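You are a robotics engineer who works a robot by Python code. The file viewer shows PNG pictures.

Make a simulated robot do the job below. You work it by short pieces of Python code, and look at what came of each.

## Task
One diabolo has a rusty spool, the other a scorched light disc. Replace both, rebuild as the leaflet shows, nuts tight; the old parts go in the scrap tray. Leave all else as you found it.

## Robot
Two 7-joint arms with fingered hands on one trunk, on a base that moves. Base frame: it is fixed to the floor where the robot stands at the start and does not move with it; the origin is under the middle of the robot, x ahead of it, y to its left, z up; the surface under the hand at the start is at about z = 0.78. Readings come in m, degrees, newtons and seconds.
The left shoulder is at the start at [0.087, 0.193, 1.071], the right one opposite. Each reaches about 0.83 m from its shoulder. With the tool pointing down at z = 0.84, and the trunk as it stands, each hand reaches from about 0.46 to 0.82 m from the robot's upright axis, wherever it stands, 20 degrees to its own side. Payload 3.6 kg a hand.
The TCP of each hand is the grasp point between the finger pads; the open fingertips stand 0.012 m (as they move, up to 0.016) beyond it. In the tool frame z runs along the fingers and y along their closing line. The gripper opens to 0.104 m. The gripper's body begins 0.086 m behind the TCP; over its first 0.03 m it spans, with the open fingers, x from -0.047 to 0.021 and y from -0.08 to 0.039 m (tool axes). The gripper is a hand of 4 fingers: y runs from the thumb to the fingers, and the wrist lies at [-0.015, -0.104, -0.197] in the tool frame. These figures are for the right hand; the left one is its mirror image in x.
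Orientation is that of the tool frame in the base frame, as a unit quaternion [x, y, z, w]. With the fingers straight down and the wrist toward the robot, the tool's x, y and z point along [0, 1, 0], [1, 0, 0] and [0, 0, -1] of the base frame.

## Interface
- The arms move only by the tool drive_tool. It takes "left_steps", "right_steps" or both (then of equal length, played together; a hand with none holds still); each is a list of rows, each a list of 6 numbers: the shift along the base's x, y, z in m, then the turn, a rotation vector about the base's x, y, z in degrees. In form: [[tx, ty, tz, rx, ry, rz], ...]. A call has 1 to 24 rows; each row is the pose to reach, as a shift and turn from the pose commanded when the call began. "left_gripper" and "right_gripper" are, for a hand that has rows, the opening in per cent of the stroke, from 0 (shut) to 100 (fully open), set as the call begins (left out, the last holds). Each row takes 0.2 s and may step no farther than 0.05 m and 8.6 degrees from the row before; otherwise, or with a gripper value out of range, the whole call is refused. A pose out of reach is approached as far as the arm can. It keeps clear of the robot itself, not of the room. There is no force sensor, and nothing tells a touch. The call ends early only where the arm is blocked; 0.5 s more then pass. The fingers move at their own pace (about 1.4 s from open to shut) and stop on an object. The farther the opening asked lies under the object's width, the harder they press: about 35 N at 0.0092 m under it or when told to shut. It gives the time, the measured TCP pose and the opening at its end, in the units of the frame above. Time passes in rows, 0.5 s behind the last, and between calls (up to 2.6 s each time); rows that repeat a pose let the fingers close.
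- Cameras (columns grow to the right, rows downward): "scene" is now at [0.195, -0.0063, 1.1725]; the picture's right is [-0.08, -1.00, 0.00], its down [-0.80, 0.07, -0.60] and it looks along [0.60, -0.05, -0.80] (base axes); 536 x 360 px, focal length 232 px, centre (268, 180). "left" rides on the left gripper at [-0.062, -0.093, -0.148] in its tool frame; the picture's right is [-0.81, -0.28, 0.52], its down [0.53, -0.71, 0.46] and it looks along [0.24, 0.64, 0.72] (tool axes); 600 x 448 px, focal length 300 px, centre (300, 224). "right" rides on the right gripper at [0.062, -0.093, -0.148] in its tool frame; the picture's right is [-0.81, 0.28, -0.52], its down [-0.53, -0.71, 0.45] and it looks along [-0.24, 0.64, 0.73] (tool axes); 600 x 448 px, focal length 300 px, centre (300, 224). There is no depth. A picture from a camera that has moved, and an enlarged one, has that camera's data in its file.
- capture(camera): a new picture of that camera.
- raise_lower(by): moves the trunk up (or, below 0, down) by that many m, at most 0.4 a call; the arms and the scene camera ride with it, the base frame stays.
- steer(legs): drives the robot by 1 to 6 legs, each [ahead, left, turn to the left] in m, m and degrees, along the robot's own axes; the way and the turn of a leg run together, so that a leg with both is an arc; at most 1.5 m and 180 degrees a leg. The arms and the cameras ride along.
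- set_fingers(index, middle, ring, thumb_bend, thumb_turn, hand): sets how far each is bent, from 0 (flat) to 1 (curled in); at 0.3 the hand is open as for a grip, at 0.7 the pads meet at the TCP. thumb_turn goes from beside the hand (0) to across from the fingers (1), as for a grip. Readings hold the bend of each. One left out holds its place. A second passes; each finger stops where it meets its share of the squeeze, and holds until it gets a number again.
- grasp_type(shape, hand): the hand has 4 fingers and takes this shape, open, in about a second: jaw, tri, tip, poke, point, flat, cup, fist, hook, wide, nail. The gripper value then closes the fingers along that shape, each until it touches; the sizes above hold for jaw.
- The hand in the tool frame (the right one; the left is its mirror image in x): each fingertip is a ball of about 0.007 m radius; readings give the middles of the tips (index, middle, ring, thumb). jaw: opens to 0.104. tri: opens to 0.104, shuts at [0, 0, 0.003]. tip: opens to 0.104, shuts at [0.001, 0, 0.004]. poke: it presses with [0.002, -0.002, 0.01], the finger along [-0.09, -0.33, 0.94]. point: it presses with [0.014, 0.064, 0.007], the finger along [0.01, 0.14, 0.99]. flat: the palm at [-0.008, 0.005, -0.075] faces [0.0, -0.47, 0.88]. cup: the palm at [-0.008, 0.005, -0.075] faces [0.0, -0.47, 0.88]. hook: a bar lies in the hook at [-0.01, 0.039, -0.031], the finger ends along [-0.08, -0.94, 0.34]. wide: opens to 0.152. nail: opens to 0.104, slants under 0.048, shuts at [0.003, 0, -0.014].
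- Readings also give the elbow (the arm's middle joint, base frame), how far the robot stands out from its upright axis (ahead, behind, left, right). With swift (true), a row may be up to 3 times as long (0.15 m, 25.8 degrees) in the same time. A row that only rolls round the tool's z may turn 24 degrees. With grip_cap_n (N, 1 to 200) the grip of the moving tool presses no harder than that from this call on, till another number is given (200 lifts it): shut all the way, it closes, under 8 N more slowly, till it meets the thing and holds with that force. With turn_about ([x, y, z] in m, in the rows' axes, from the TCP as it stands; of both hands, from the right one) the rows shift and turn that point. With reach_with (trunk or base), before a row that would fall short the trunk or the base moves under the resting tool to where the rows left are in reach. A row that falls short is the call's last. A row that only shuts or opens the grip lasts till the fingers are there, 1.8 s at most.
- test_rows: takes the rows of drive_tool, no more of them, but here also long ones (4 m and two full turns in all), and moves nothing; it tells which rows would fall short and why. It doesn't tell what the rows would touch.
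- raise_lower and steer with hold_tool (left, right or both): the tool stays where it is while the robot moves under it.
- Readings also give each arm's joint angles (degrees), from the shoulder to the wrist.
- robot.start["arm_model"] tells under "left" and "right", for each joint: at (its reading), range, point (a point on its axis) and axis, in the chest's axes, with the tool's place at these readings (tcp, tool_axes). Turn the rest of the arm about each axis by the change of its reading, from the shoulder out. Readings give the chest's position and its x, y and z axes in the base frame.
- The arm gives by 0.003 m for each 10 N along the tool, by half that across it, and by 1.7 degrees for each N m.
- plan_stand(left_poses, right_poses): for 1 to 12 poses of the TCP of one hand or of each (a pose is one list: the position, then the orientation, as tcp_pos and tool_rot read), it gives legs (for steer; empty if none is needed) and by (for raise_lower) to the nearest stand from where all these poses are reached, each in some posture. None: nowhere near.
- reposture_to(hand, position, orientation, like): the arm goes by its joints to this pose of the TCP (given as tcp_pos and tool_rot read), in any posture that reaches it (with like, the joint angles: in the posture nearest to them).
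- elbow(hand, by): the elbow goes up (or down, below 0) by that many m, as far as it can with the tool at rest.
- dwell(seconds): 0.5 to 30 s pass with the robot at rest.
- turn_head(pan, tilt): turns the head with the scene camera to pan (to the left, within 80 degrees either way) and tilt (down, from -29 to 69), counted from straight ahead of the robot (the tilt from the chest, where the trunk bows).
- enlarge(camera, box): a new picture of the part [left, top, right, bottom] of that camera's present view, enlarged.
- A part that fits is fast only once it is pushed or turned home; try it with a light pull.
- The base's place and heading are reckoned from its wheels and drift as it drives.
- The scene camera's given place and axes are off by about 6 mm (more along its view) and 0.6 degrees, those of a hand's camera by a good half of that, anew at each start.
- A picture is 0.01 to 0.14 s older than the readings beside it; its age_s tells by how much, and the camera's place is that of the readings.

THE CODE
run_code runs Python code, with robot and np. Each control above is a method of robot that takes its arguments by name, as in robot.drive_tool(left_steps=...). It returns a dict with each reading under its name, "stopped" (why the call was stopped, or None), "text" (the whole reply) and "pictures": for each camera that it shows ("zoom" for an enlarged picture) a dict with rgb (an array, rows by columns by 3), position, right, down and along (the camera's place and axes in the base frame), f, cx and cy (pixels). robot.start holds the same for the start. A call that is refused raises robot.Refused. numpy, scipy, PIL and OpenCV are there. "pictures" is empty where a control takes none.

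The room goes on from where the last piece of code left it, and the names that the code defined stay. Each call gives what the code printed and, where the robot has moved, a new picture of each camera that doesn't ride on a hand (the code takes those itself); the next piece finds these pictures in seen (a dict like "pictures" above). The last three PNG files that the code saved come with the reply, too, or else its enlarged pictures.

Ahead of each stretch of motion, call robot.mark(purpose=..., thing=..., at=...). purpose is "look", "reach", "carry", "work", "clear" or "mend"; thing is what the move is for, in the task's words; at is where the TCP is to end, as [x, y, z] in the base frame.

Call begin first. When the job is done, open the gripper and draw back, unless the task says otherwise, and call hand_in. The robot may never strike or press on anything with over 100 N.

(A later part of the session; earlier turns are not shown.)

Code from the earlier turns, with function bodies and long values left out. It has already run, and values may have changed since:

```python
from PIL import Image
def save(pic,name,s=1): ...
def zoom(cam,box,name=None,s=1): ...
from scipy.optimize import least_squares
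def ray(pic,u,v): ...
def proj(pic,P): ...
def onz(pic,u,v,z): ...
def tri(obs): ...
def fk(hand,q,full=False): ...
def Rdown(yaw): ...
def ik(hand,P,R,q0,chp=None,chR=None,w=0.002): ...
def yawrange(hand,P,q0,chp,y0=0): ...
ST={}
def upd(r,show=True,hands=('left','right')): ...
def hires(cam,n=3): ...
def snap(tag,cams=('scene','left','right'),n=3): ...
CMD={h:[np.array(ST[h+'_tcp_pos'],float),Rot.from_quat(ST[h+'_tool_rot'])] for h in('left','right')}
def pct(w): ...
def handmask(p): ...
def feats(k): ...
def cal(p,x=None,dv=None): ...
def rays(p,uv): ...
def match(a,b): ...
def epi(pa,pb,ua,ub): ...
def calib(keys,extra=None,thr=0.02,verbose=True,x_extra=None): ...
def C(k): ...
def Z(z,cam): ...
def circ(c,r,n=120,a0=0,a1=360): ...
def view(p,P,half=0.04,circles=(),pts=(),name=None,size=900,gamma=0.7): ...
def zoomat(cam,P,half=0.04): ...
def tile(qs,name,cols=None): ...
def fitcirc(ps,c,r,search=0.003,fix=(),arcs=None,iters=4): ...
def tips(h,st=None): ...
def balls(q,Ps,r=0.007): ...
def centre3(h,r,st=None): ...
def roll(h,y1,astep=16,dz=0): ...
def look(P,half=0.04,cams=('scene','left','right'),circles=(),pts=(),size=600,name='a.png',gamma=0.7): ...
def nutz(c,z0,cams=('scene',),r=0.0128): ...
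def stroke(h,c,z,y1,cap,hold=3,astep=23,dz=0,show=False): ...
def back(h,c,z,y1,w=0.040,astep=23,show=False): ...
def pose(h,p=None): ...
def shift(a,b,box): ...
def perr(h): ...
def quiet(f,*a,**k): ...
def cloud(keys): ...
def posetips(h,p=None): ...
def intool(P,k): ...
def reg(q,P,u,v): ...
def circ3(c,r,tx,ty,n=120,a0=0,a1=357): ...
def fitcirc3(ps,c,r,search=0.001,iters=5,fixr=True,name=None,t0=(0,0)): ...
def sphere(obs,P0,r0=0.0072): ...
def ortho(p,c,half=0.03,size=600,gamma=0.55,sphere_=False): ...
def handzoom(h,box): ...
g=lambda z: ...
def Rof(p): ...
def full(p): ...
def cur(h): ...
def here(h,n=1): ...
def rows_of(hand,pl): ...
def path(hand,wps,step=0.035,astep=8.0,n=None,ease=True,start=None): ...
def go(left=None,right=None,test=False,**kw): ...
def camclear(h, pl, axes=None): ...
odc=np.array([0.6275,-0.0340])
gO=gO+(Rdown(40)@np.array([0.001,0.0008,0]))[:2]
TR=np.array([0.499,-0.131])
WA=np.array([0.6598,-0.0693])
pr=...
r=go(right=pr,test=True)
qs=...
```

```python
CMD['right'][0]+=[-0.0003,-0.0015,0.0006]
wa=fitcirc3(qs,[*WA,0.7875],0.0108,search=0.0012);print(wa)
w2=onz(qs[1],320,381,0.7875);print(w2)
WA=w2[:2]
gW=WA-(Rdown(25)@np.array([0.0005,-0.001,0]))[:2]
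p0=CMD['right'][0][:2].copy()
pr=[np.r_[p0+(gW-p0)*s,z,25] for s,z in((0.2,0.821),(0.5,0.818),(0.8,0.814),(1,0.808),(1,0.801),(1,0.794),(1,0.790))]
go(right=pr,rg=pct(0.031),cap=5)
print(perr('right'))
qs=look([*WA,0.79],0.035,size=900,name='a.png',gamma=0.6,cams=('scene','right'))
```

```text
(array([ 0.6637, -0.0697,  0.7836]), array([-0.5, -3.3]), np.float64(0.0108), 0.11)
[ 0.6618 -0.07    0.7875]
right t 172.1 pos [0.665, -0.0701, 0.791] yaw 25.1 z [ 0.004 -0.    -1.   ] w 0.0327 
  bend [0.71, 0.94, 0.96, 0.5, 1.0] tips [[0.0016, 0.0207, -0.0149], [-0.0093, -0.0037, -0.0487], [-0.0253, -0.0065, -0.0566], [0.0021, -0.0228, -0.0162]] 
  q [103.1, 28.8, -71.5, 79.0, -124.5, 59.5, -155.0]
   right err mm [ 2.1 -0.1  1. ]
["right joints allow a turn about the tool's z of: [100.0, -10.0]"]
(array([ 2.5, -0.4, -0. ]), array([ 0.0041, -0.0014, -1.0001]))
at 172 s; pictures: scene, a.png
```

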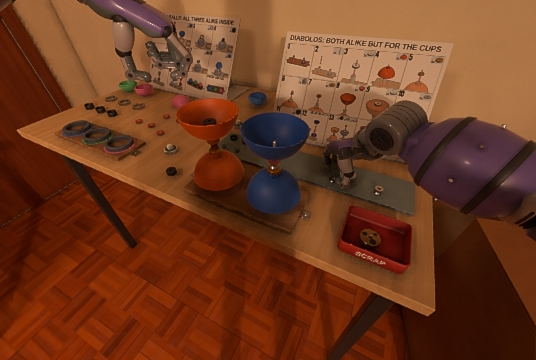

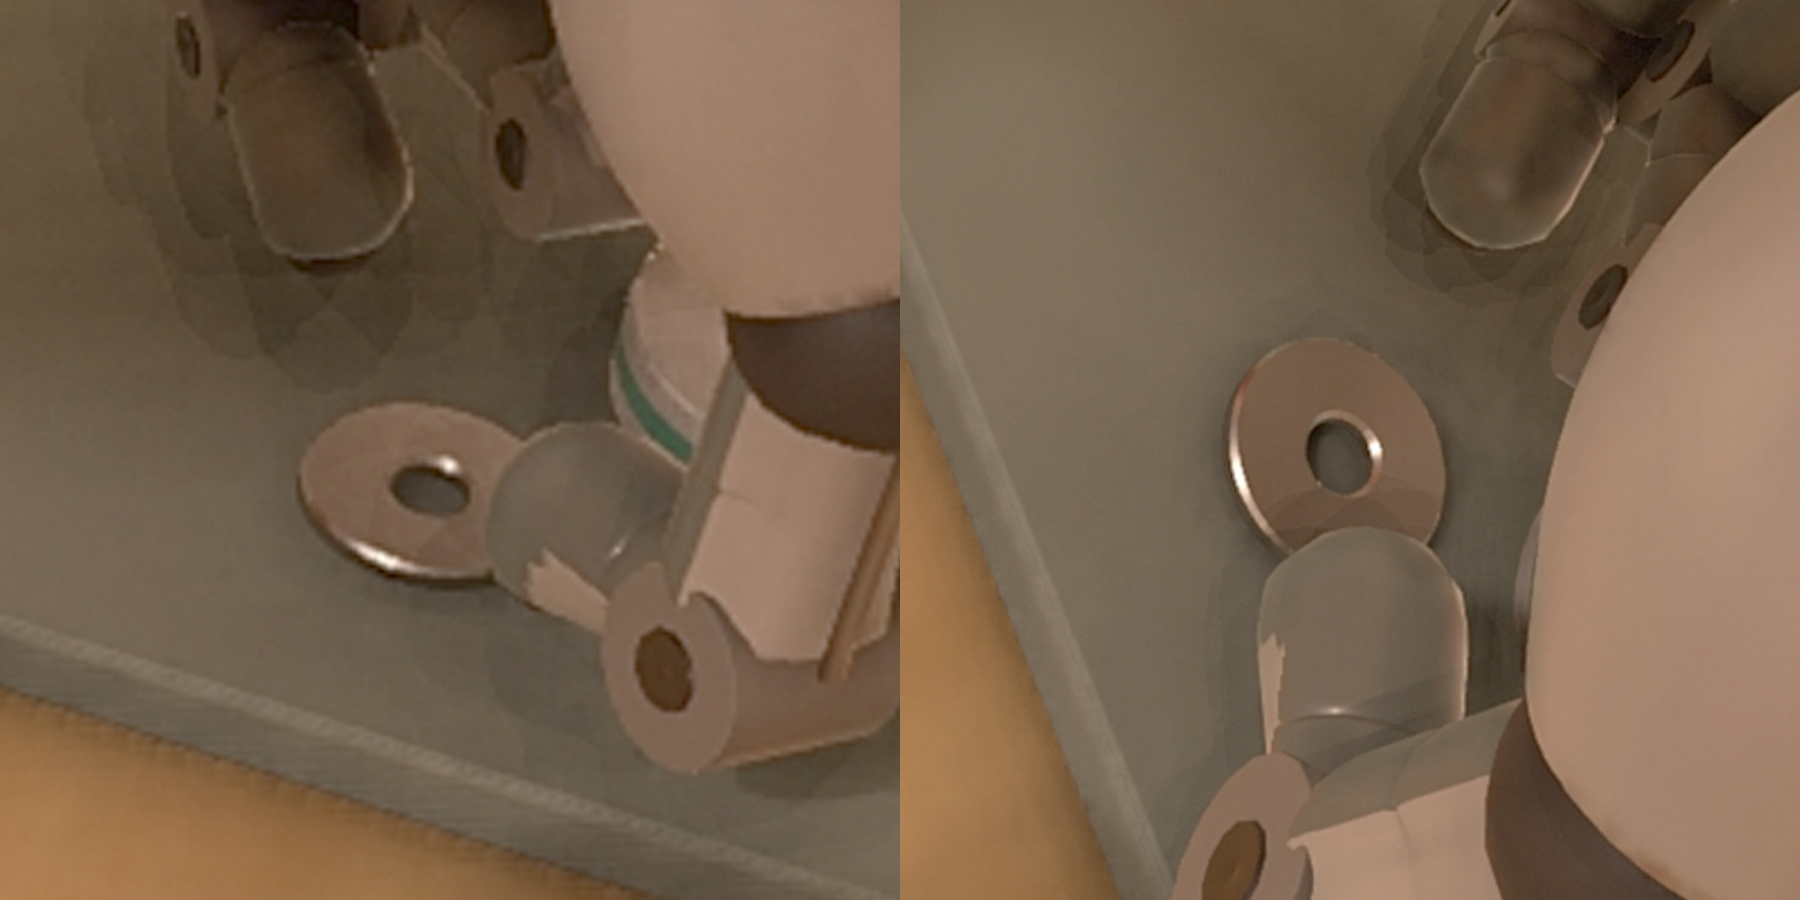

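```python
def toolray(h,q,u,v,zt):
    # point on the ray at tool-frame height zt; returned in the (camera-derived) tool frame
    P,R=pose(h);o,d=ray(q,u,v);o=R.T@(o-P);d=R.T@d
    return o+d*(zt-o[2])/d[2]
P,R=pose('right')
I=toolray('right',qs[1],602,170,-0.0149+0.0035);Th=toolray('right',qs[1],465,625,-0.0162+0.003)
W=R.T@(onz(qs[1],444,452,0.7875)-P)
print(I*1e3,Th*1e3,(I+Th)/2*1e3,W*1e3,P)
print(onz(qs[1],444,452,0.7875),onz(qs[0],431,487,0.7875))
```

```text
[  1.1576  23.6356 -11.4   ] [  1.5253 -23.4246 -13.2   ] [  1.3415   0.1055 -12.3   ] [ 1.3613 -2.0889  2.4512] [ 0.6654 -0.0704  0.79  ]
[ 0.6629 -0.07    0.7875] [ 0.6595 -0.0687  0.7875]
at 172 s; pictures: none, as the robot has not moved
```

```python
gW=gW+(Rdown(25)@np.array([0.0,-0.002,0]))[:2]
go(right=[np.r_[gW,z,25] for z in(0.787,0.7835,0.7815)])
go(right=here('right'),rg=0,cap=5)
robot.mark(purpose='carry',thing='washer of the blue diabolo',at=[0.677,-0.105,0.793])
go(right=[np.r_[gW,z,25] for z in(0.786,0.793,0.80)])
print(perr('right'))
qs=look([*WA,0.797],0.035,size=900,name='a.png',gamma=0.6,cams=('scene','right'))
```

```text
right t 173.0 pos [0.6612, -0.0699, 0.7805] yaw 25.1 z [ 0.003  0.001 -1.   ] w 0.031 
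  bend [0.7, 0.93, 0.95, 0.5, 1.0] tips [[0.0012, 0.0223, -0.0143], [-0.0088, -0.0037, -0.047], [-0.0253, -0.0071, -0.0553], [0.002, -0.023, -0.0152]] 
  q [102.2, 29.0, -71.8, 79.3, -125.2, 58.8, -154.5]
   right err mm [ 0.1  0.9 -1. ]
["right joints allow a turn about the tool's z of: [110.0, -10.0]"]
right t 174.5 pos [0.6612, -0.0701, 0.781] yaw 25.1 z [ 0.003  0.001 -1.   ] w 0.0158 
  bend [0.73, 0.96, 0.98, 0.5, 1.0] tips [[0.0031, 0.0146, -0.013], [-0.0093, -0.004, -0.0521], [-0.0249, -0.007, -0.0604], [0.0024, -0.0165, -0.0151]] 
  q [102.3, 29.0, -71.8, 79.4, -125.2, 58.8, -154.5]
   right err mm [ 0.1  0.7 -0.5]
["right joints allow a turn about the tool's z of: [110.0, -10.0]"]
right t 175.5 pos [0.6613, -0.0707, 0.8005] yaw 25.2 z [ 0.006  0.001 -1.   ] w 0.0154 
  bend [0.73, 0.99, 1.0, 0.5, 1.0] tips [[0.0031, 0.0146, -0.013], [-0.0091, -0.0033, -0.0572], [-0.0245, -0.0045, -0.0654], [0.0024, -0.0165, -0.0151]] 
  q [103.9, 29.6, -71.2, 80.7, -124.1, 60.8, -154.4]
   right err mm [0.2 0.1 0.5]
["right joints allow a turn about the tool's z of: [110.0, -10.0]"]
(array([-0.1,  1.1, -0.5]), array([ 0.0043, -0.0006, -1.0001]))
at 176 s; pictures: scene, a.png
```

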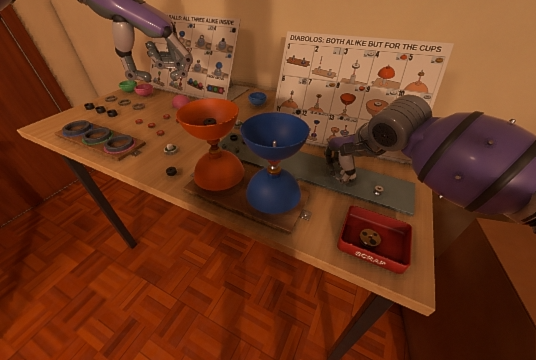

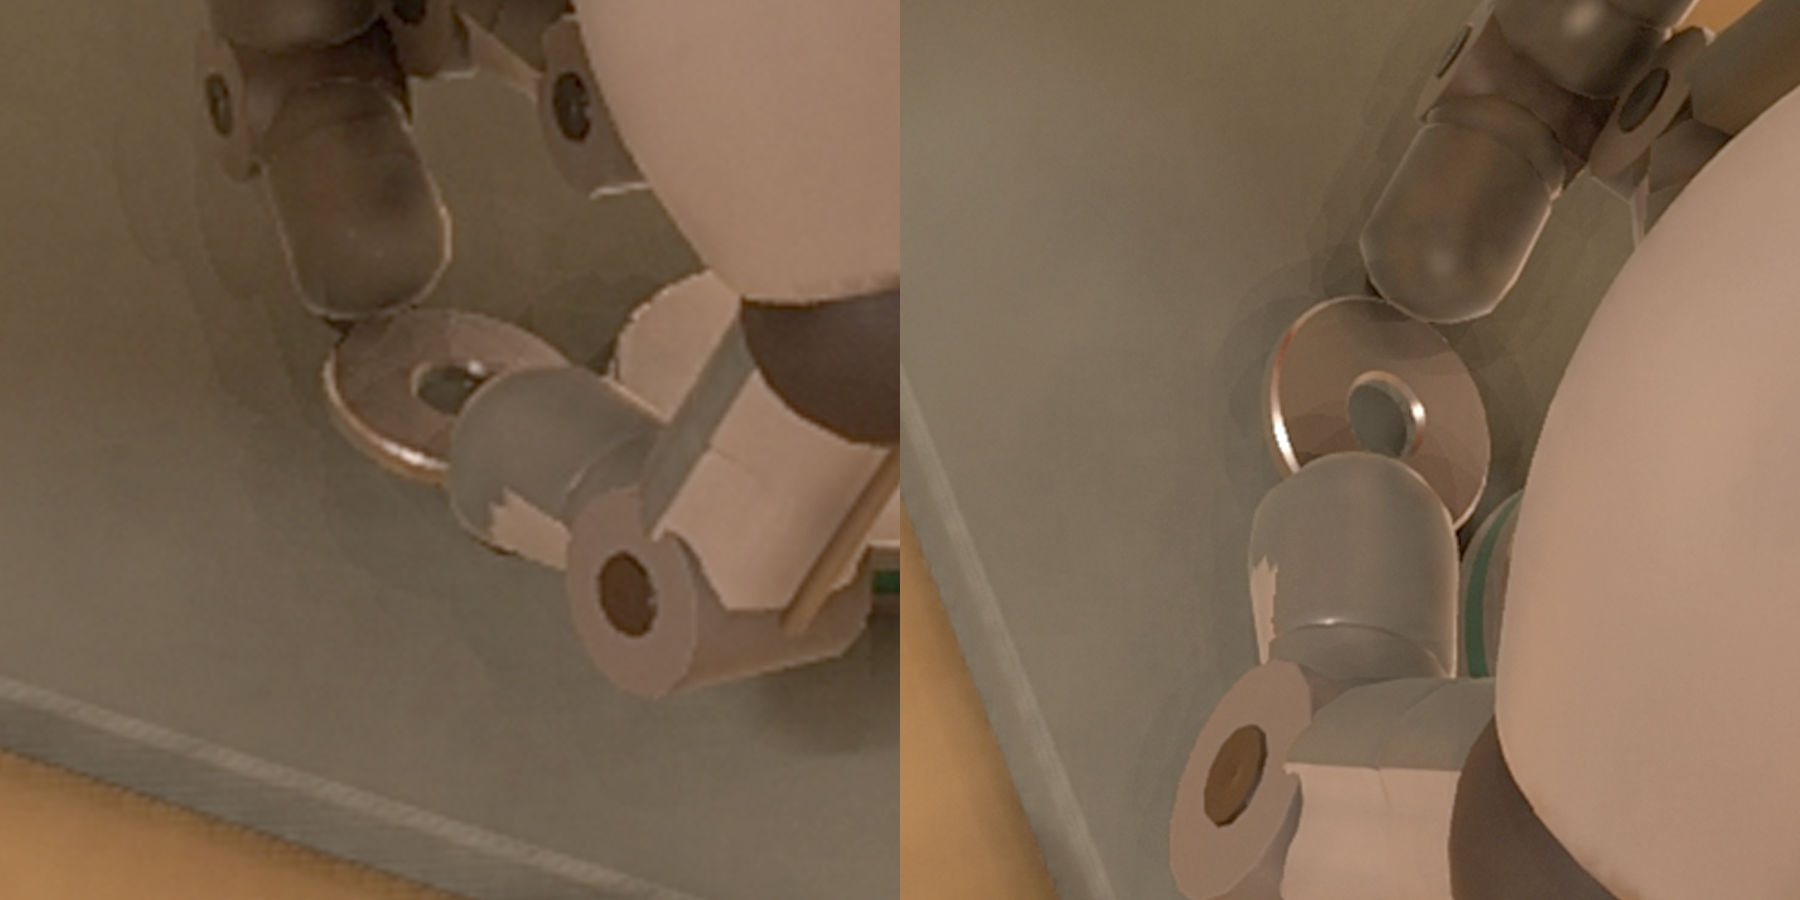

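```python
gN=gW+[0.0178,-0.0353]
pr=path('right',[([*(gW+(gN-gW)*0.85),0.801],25),([*gN,0.7985],25),([*gN,0.7935],25)],step=0.012)
go(right=pr)
print(perr('right'))
qs=look([0.678,-0.105,0.797],0.028,size=900,name='a.png',gamma=0.6,cams=('scene','right'))
```

```text
right t 177.0 pos [0.6795, -0.1065, 0.7949] yaw 25.2 z [ 0.004  0.002 -1.   ] w 0.0154 
  bend [0.73, 0.99, 1.0, 0.5, 1.0] tips [[0.0031, 0.0146, -0.013], [-0.0091, -0.0033, -0.0572], [-0.0245, -0.0045, -0.0654], [0.0024, -0.0165, -0.0151]] 
  q [103.8, 31.1, -70.4, 75.0, -119.9, 57.9, -162.0]
   right err mm [ 0.6 -0.4  1.4]
["right joints allow a turn about the tool's z of: [100.0, 0.0]"]
(array([0. , 0.8, 0.4]), array([ 0.0027, -0.0002, -1.    ]))
at 177 s; pictures: scene, a.png
```

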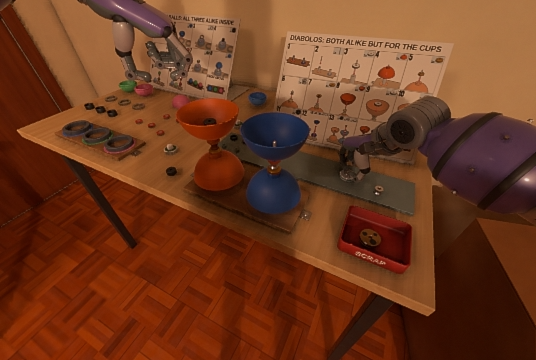

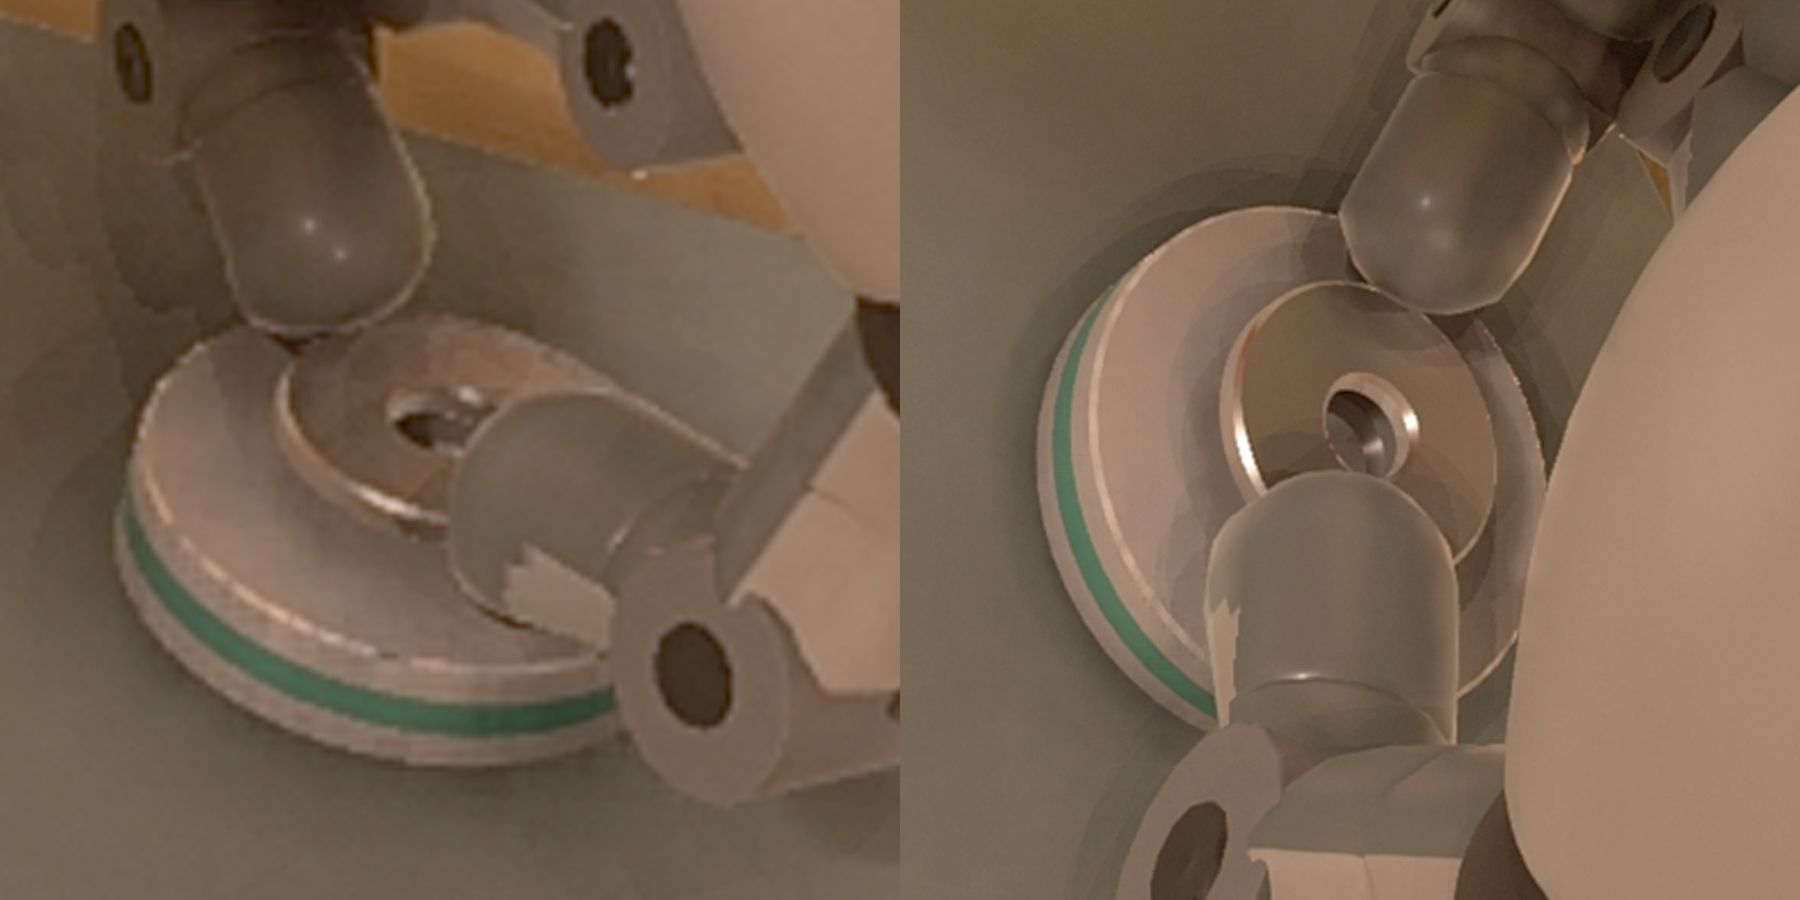

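```python
def fit1(q,c,r,search=0.001,arcs=None,name=None):
    x,e=fitcirc([q],c,r,search=search,fix=(2,),arcs=[arcs]);return x,round(e,2)
def pickfit(q,pts,z,r0):
    P=np.array([onz(q,u,v,z) for u,v in pts])
    s=least_squares(lambda x:(np.linalg.norm(P[:,:2]-x[:2],axis=1)-x[2])*1e3,np.r_[P[:,:2].mean(0),r0],x_scale=0.001);return s.x,np.abs(s.fun).max().round(2)
q=qs[1]
d=pickfit(q,[(192,410),(200,345),(225,275),(270,230),(330,209),(400,208),(200,490),(230,570),(270,630),(600,350),(630,420),(647,480),(600,665)],0.7945,0.019);print('disc',d)
for zw in(0.7995,0.8008,0.802):
    print(zw,onz(q,471,427,zw)[:2]-d[0][:2],pickfit(q,[(332,400),(345,335),(385,295),(440,282),(545,340),(583,405),(597,470),(585,525),(342,460)],zw,0.011))
q=qs[0]
d=pickfit(q,[(137,440),(160,380),(215,335),(160,520),(240,595),(350,650),(480,672),(590,660),(700,430)],0.7945,0.019);print('disc',d)
for zw in(0.7995,0.8008,0.802): print(zw,onz(q,445,421,zw)[:2]-d[0][:2])
```

```text
disc (array([ 0.6782, -0.1044,  0.019 ]), np.float64(0.41))
0.7995 [ 0.0006 -0.0001] (array([ 0.6783, -0.1044,  0.0108]), np.float64(0.2))
0.8008 [-0.0004  0.    ] (array([ 0.6773, -0.1043,  0.0107]), np.float64(0.19))
0.802 [-0.0013  0.0002] (array([ 0.6764, -0.1041,  0.0106]), np.float64(0.19))
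disc (array([ 0.6776, -0.1046,  0.0196]), np.float64(0.62))
0.7995 [0.0003 0.0005]
0.8008 [-0.0013  0.0009]
0.802 [-0.0028  0.0013]
at 177 s; pictures: none, as the robot has not moved
```

```python
go(right=[np.r_[gN,z,25] for z in(0.7915,0.7898)])
print(perr('right'))
qs=look([0.678,-0.105,0.797],0.028,size=900,name='a.png',gamma=0.6,cams=('scene','right'))
```

```text
right t 177.8 pos [0.6797, -0.106, 0.7912] yaw 25.2 z [ 0.006  0.001 -1.   ] w 0.0152 
  bend [0.73, 0.99, 1.0, 0.5, 1.0] tips [[0.0032, 0.0144, -0.0135], [-0.0091, -0.0033, -0.0572], [-0.0245, -0.0045, -0.0654], [0.0014, -0.0166, -0.0132]] 
  q [103.4, 31.1, -70.5, 75.1, -120.2, 57.4, -161.8]
   right err mm [0.8 0.1 1.4]
["right joints allow a turn about the tool's z of: [100.0, 0.0]"]
(array([-0.9, -0.1, -0. ]), array([ 0.0036,  0.0023, -0.9999]))
at 178 s; pictures: scene, a.png
```

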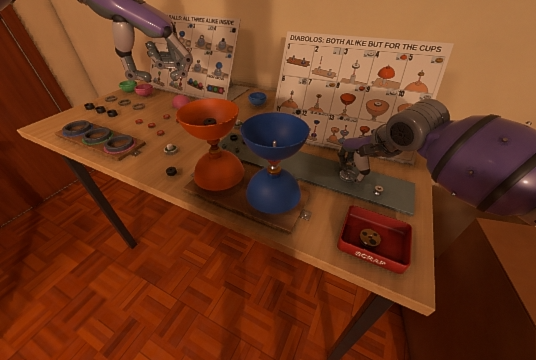

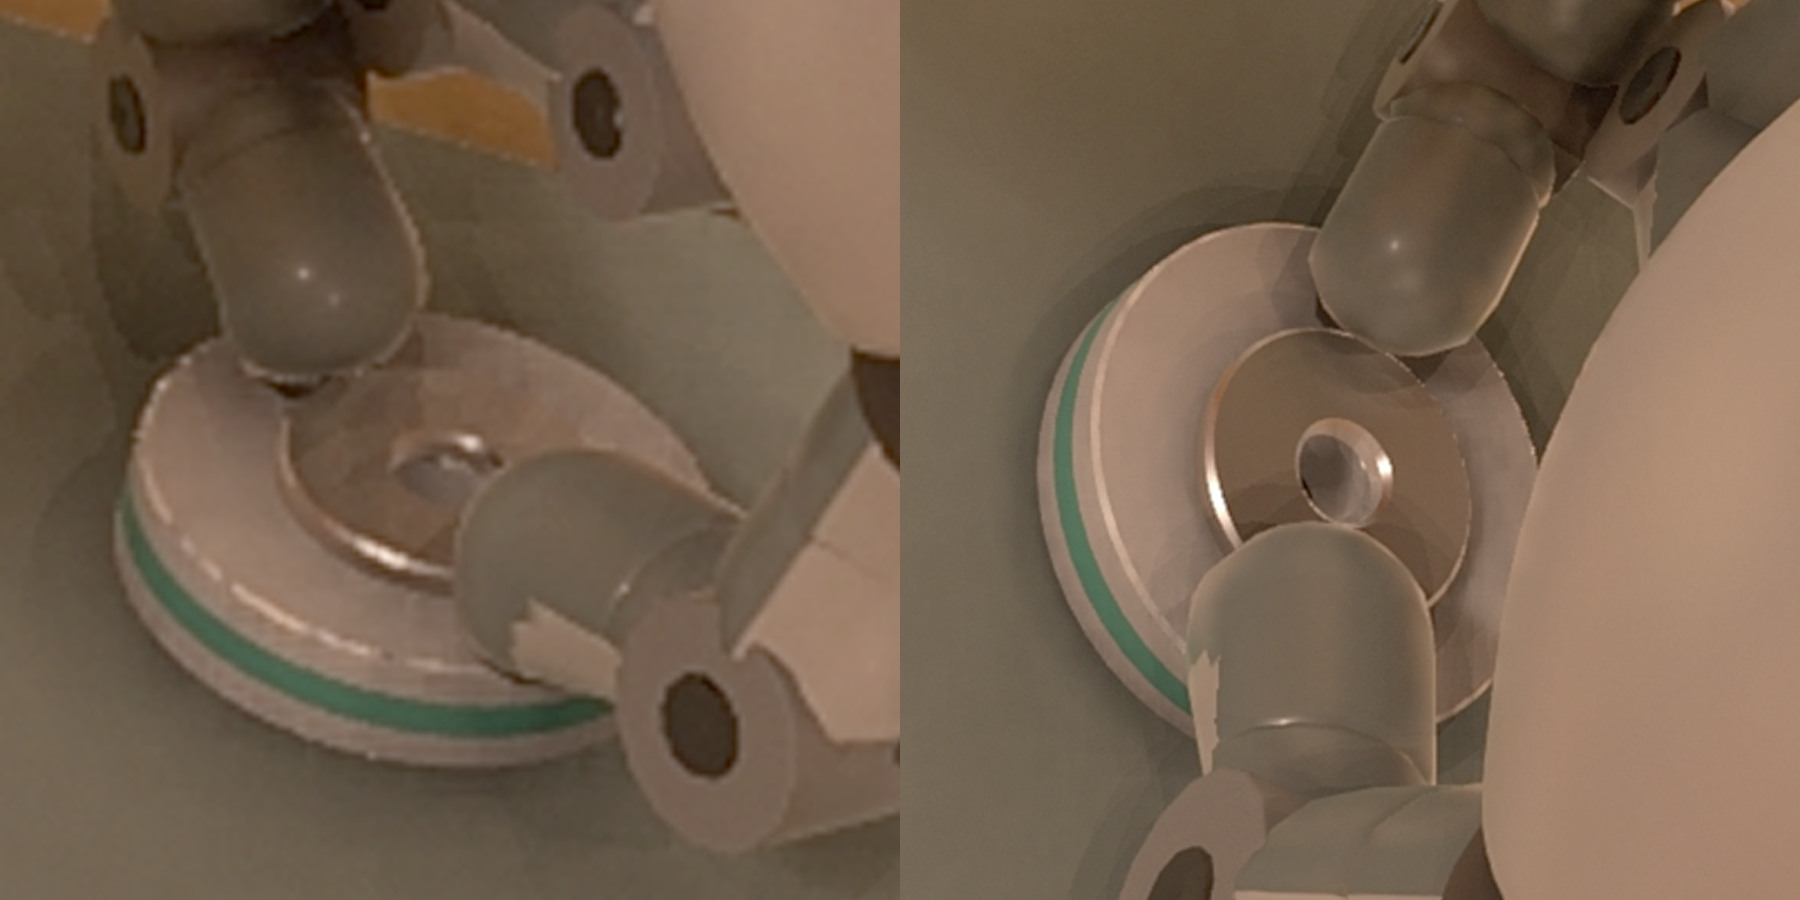

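```python
q=qs[1]
d=pickfit(q,[(192,420),(200,360),(228,290),(275,245),(335,224),(395,225),(202,500),(232,580),(275,638),(595,370),(622,420),(637,470),(590,680)],0.7945,0.019);print('disc',d)
offs=[onz(q,446,473,zw)[:2]-d[0][:2] for zw in(0.7968,0.7975,0.798)];print(offs)
if np.linalg.norm(offs[1])<0.0011:
    robot.mark(purpose='clear',thing='washer of the blue diabolo',at=[*gN,0.82])
    go(right=[np.r_[gN,0.7898,25]]*2,rg=pct(0.027),show=False)
    go(right=[np.r_[gN+[-0.0005,0.0003],z,25] for z in(0.794,0.805,0.818,0.825)],show=False)
    robot.mark(purpose='reach',thing='new light disc',at=[0.678,-0.105,0.80])
    upd(robot.grasp_type(shape='tri',hand='right'),hands=('right',))
    qs=look([0.678,-0.105,0.797],0.028,size=900,name='a.png',gamma=0.6,cams=('scene','right'))
```

```text
disc (array([ 0.6774, -0.1049,  0.0187]), np.float64(0.27))
[array([-0.0008, -0.0011]), array([-0.0013, -0.001 ]), array([-0.0017, -0.0009])]
at 178 s; pictures: none, as the robot has not moved
```

```python
gN=gN+[0.001,0.001]
go(right=[np.r_[gN,0.7903,25],np.r_[gN,0.7899,25]],show=False)
qs=look([0.678,-0.105,0.797],0.028,size=900,name='a.png',gamma=0.6,cams=('scene','right'))
```

```text
["right joints allow a turn about the tool's z of: [100.0, 0.0]"]
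at 178 s; pictures: scene, a.png
```

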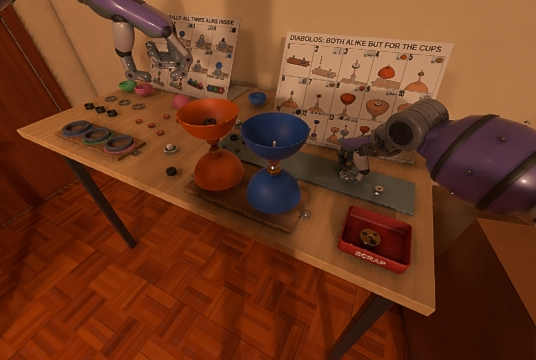

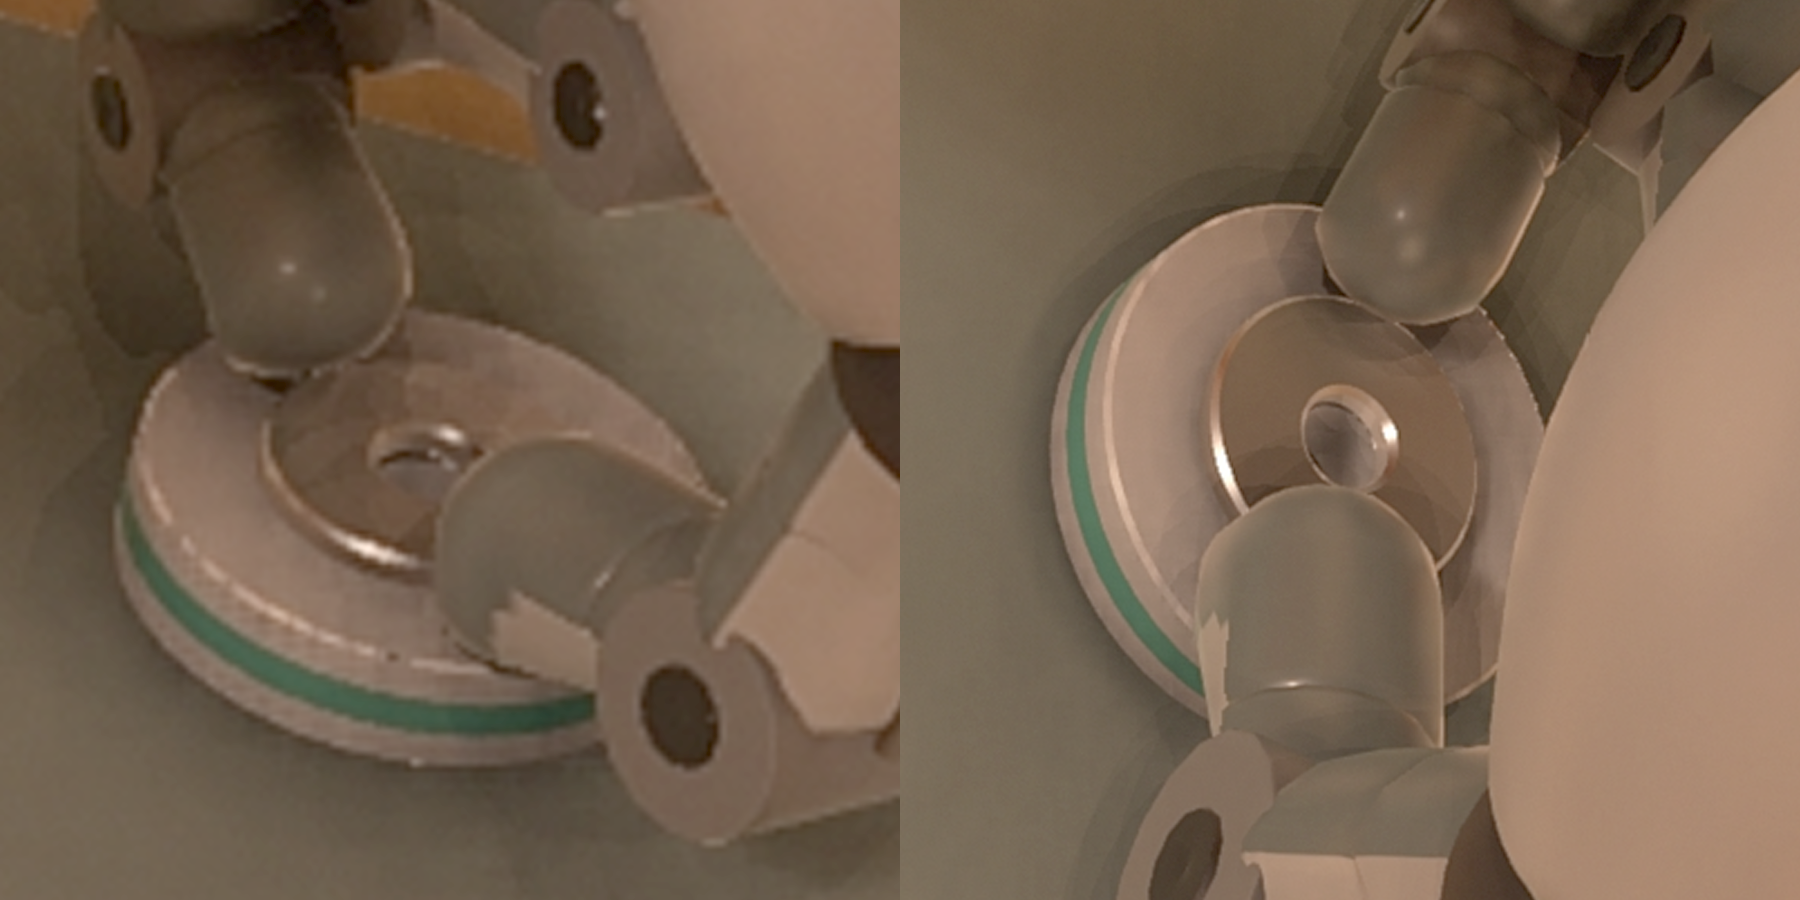

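```python
robot.mark(purpose='clear',thing='washer of the blue diabolo',at=[*gN,0.825])
go(right=[np.r_[gN,0.7899,25]]*2+[np.r_[gN+[-0.0005,0.0003],z,25] for z in(0.792,0.799,0.810,0.820,0.825)],rg=pct(0.027),show=False)
robot.mark(purpose='reach',thing='new light disc',at=[0.678,-0.105,0.80])
upd(robot.grasp_type(shape='tri',hand='right'),hands=('right',))
print(perr('right'))
qs=look([0.678,-0.105,0.797],0.028,size=900,name='a.png',gamma=0.6,cams=('scene','right'))
```

```text
["right joints allow a turn about the tool's z of: [110.0, 0.0]"]
right t 181.9 pos [0.6802, -0.1053, 0.8254] yaw 25.2 z [ 0.004 -0.    -1.   ] w 0.1013 
  bend [0.3, 0.34, 0.95, 0.31, 0.97] tips [[0.0095, 0.0581, 0.0027], [-0.0085, 0.0527, 0.0052], [-0.0243, -0.0069, -0.0556], [0.0008, -0.0591, 0.002]] 
  q [106.7, 31.4, -69.6, 76.4, -118.3, 61.2, -161.6]
(array([ 1. ,  0.5, -0.1]), array([ 0.0035,  0.0012, -1.    ]))
at 182 s; pictures: scene, a.png
```

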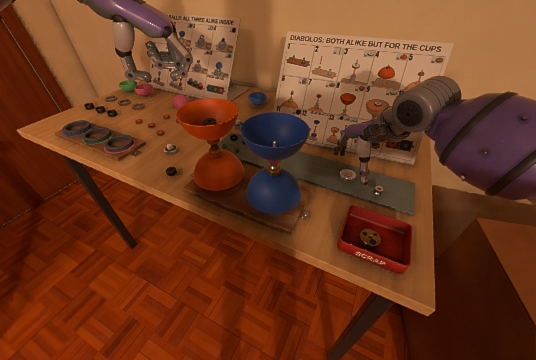

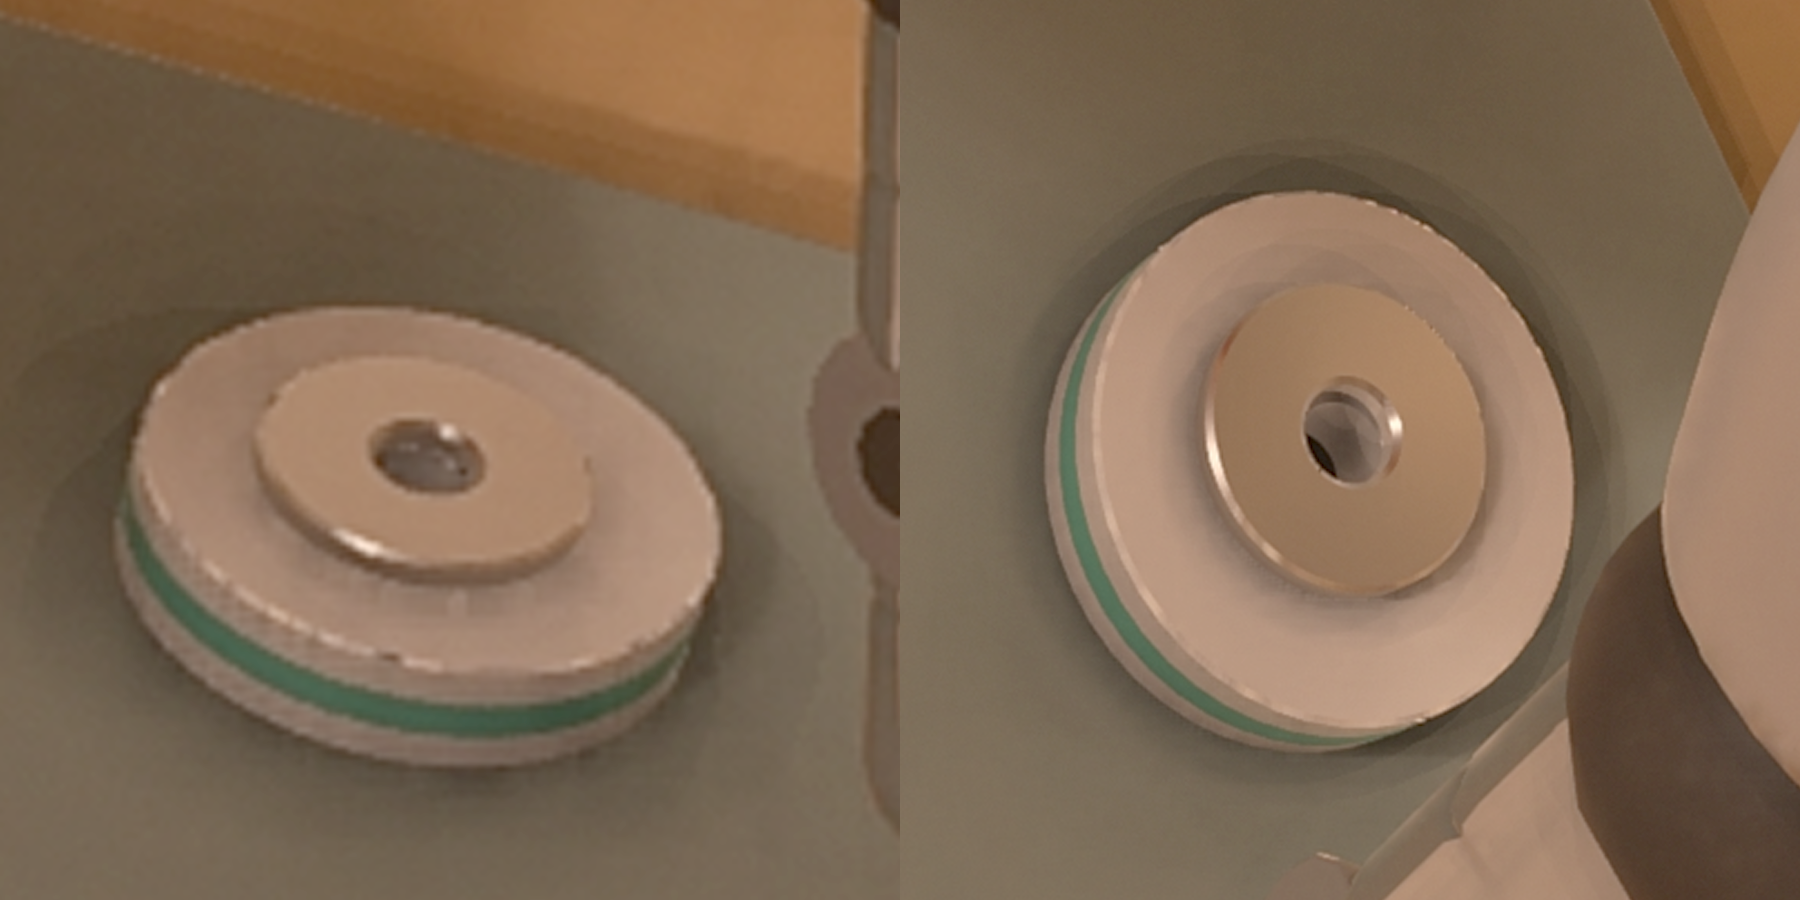

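```python
P,R=pose('right');c=onz(qs[1],452,432,0.7968);print(c,R.T@(c-P))
gN2=CMD['right'][0][:2]+(c-P)[:2]-(Rdown(25)@np.array([-0.0005,0.0,0]))[:2]
p0=CMD['right'][0][:2].copy()
pr=[np.r_[p0+(gN2-p0)*s,z,25] for s,z in((0.3,0.824),(0.7,0.821),(1,0.816),(1,0.809),(1,0.802),(1,0.7987))]
go(right=pr,rg=pct(0.046))
print(perr('right'))
qs=look([0.678,-0.105,0.795],0.036,size=900,name='a.png',gamma=0.6,cams=('scene','right'))
```

```text
[ 0.6791 -0.1042  0.7968] [ 0.0007 -0.0012  0.0281]
right t 183.5 pos [0.6784, -0.1041, 0.7995] yaw 25.2 z [ 0.004  0.002 -1.   ] w 0.0454 
  bend [0.53, 0.53, 0.95, 0.53, 1.0] tips [[0.0086, 0.0294, 0.0041], [-0.0088, 0.0287, 0.003], [-0.0246, -0.0077, -0.0551], [-0.0001, -0.0299, 0.0022]] 
  q [104.4, 31.1, -70.5, 75.7, -119.8, 58.6, -161.3]
   right err mm [0.5 0.1 0.8]
["right joints allow a turn about the tool's z of: [100.0, 0.0]"]
(array([0.2, 0.9, 1.7]), array([ 0.0046,  0.0014, -0.9999]))
at 184 s; pictures: scene, a.png
```

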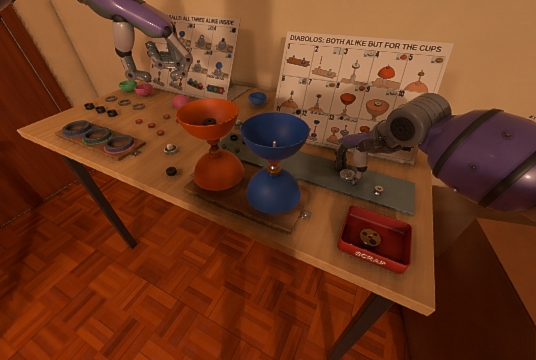

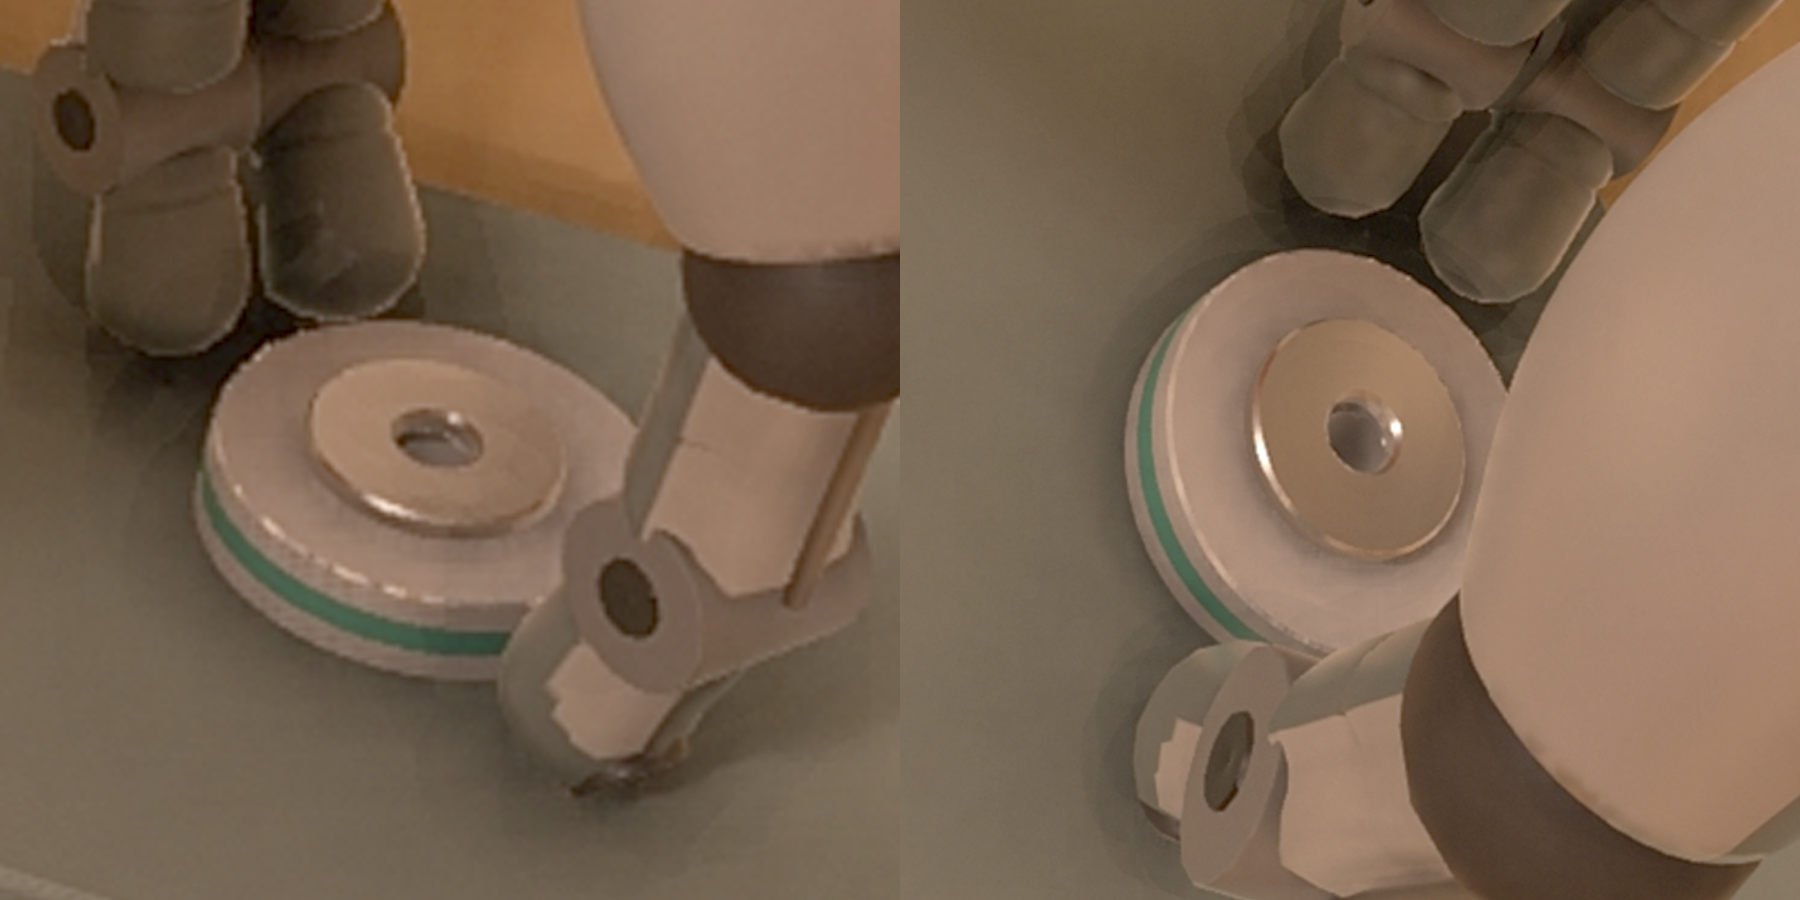

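```python
import inspect
print(ST['right_tcp_pos'],ST['right_gripper_width'],ST['right_fingertips'],perr('right'))
qs=look([0.678,-0.1045,0.79],0.04,cams=('scene','right'),size=800,name='a.png',circles=[([0.678,-0.1045,0.7945],0.019)])
s=robot.capture(camera='scene')['pictures']['scene']
Image.fromarray(hires('scene',3)['rgb']).save('b.png')
```

```text
[0.6784, -0.1041, 0.7995] 0.0454 [[0.0086, 0.0294, 0.0041], [-0.0088, 0.0287, 0.003], [-0.0246, -0.0077, -0.0551], [-0.0001, -0.0299, 0.0022]] (array([0.2, 0.9, 1.7]), array([ 0.0046,  0.0014, -0.9999]))
at 184 s; pictures: a.png, b.png
```

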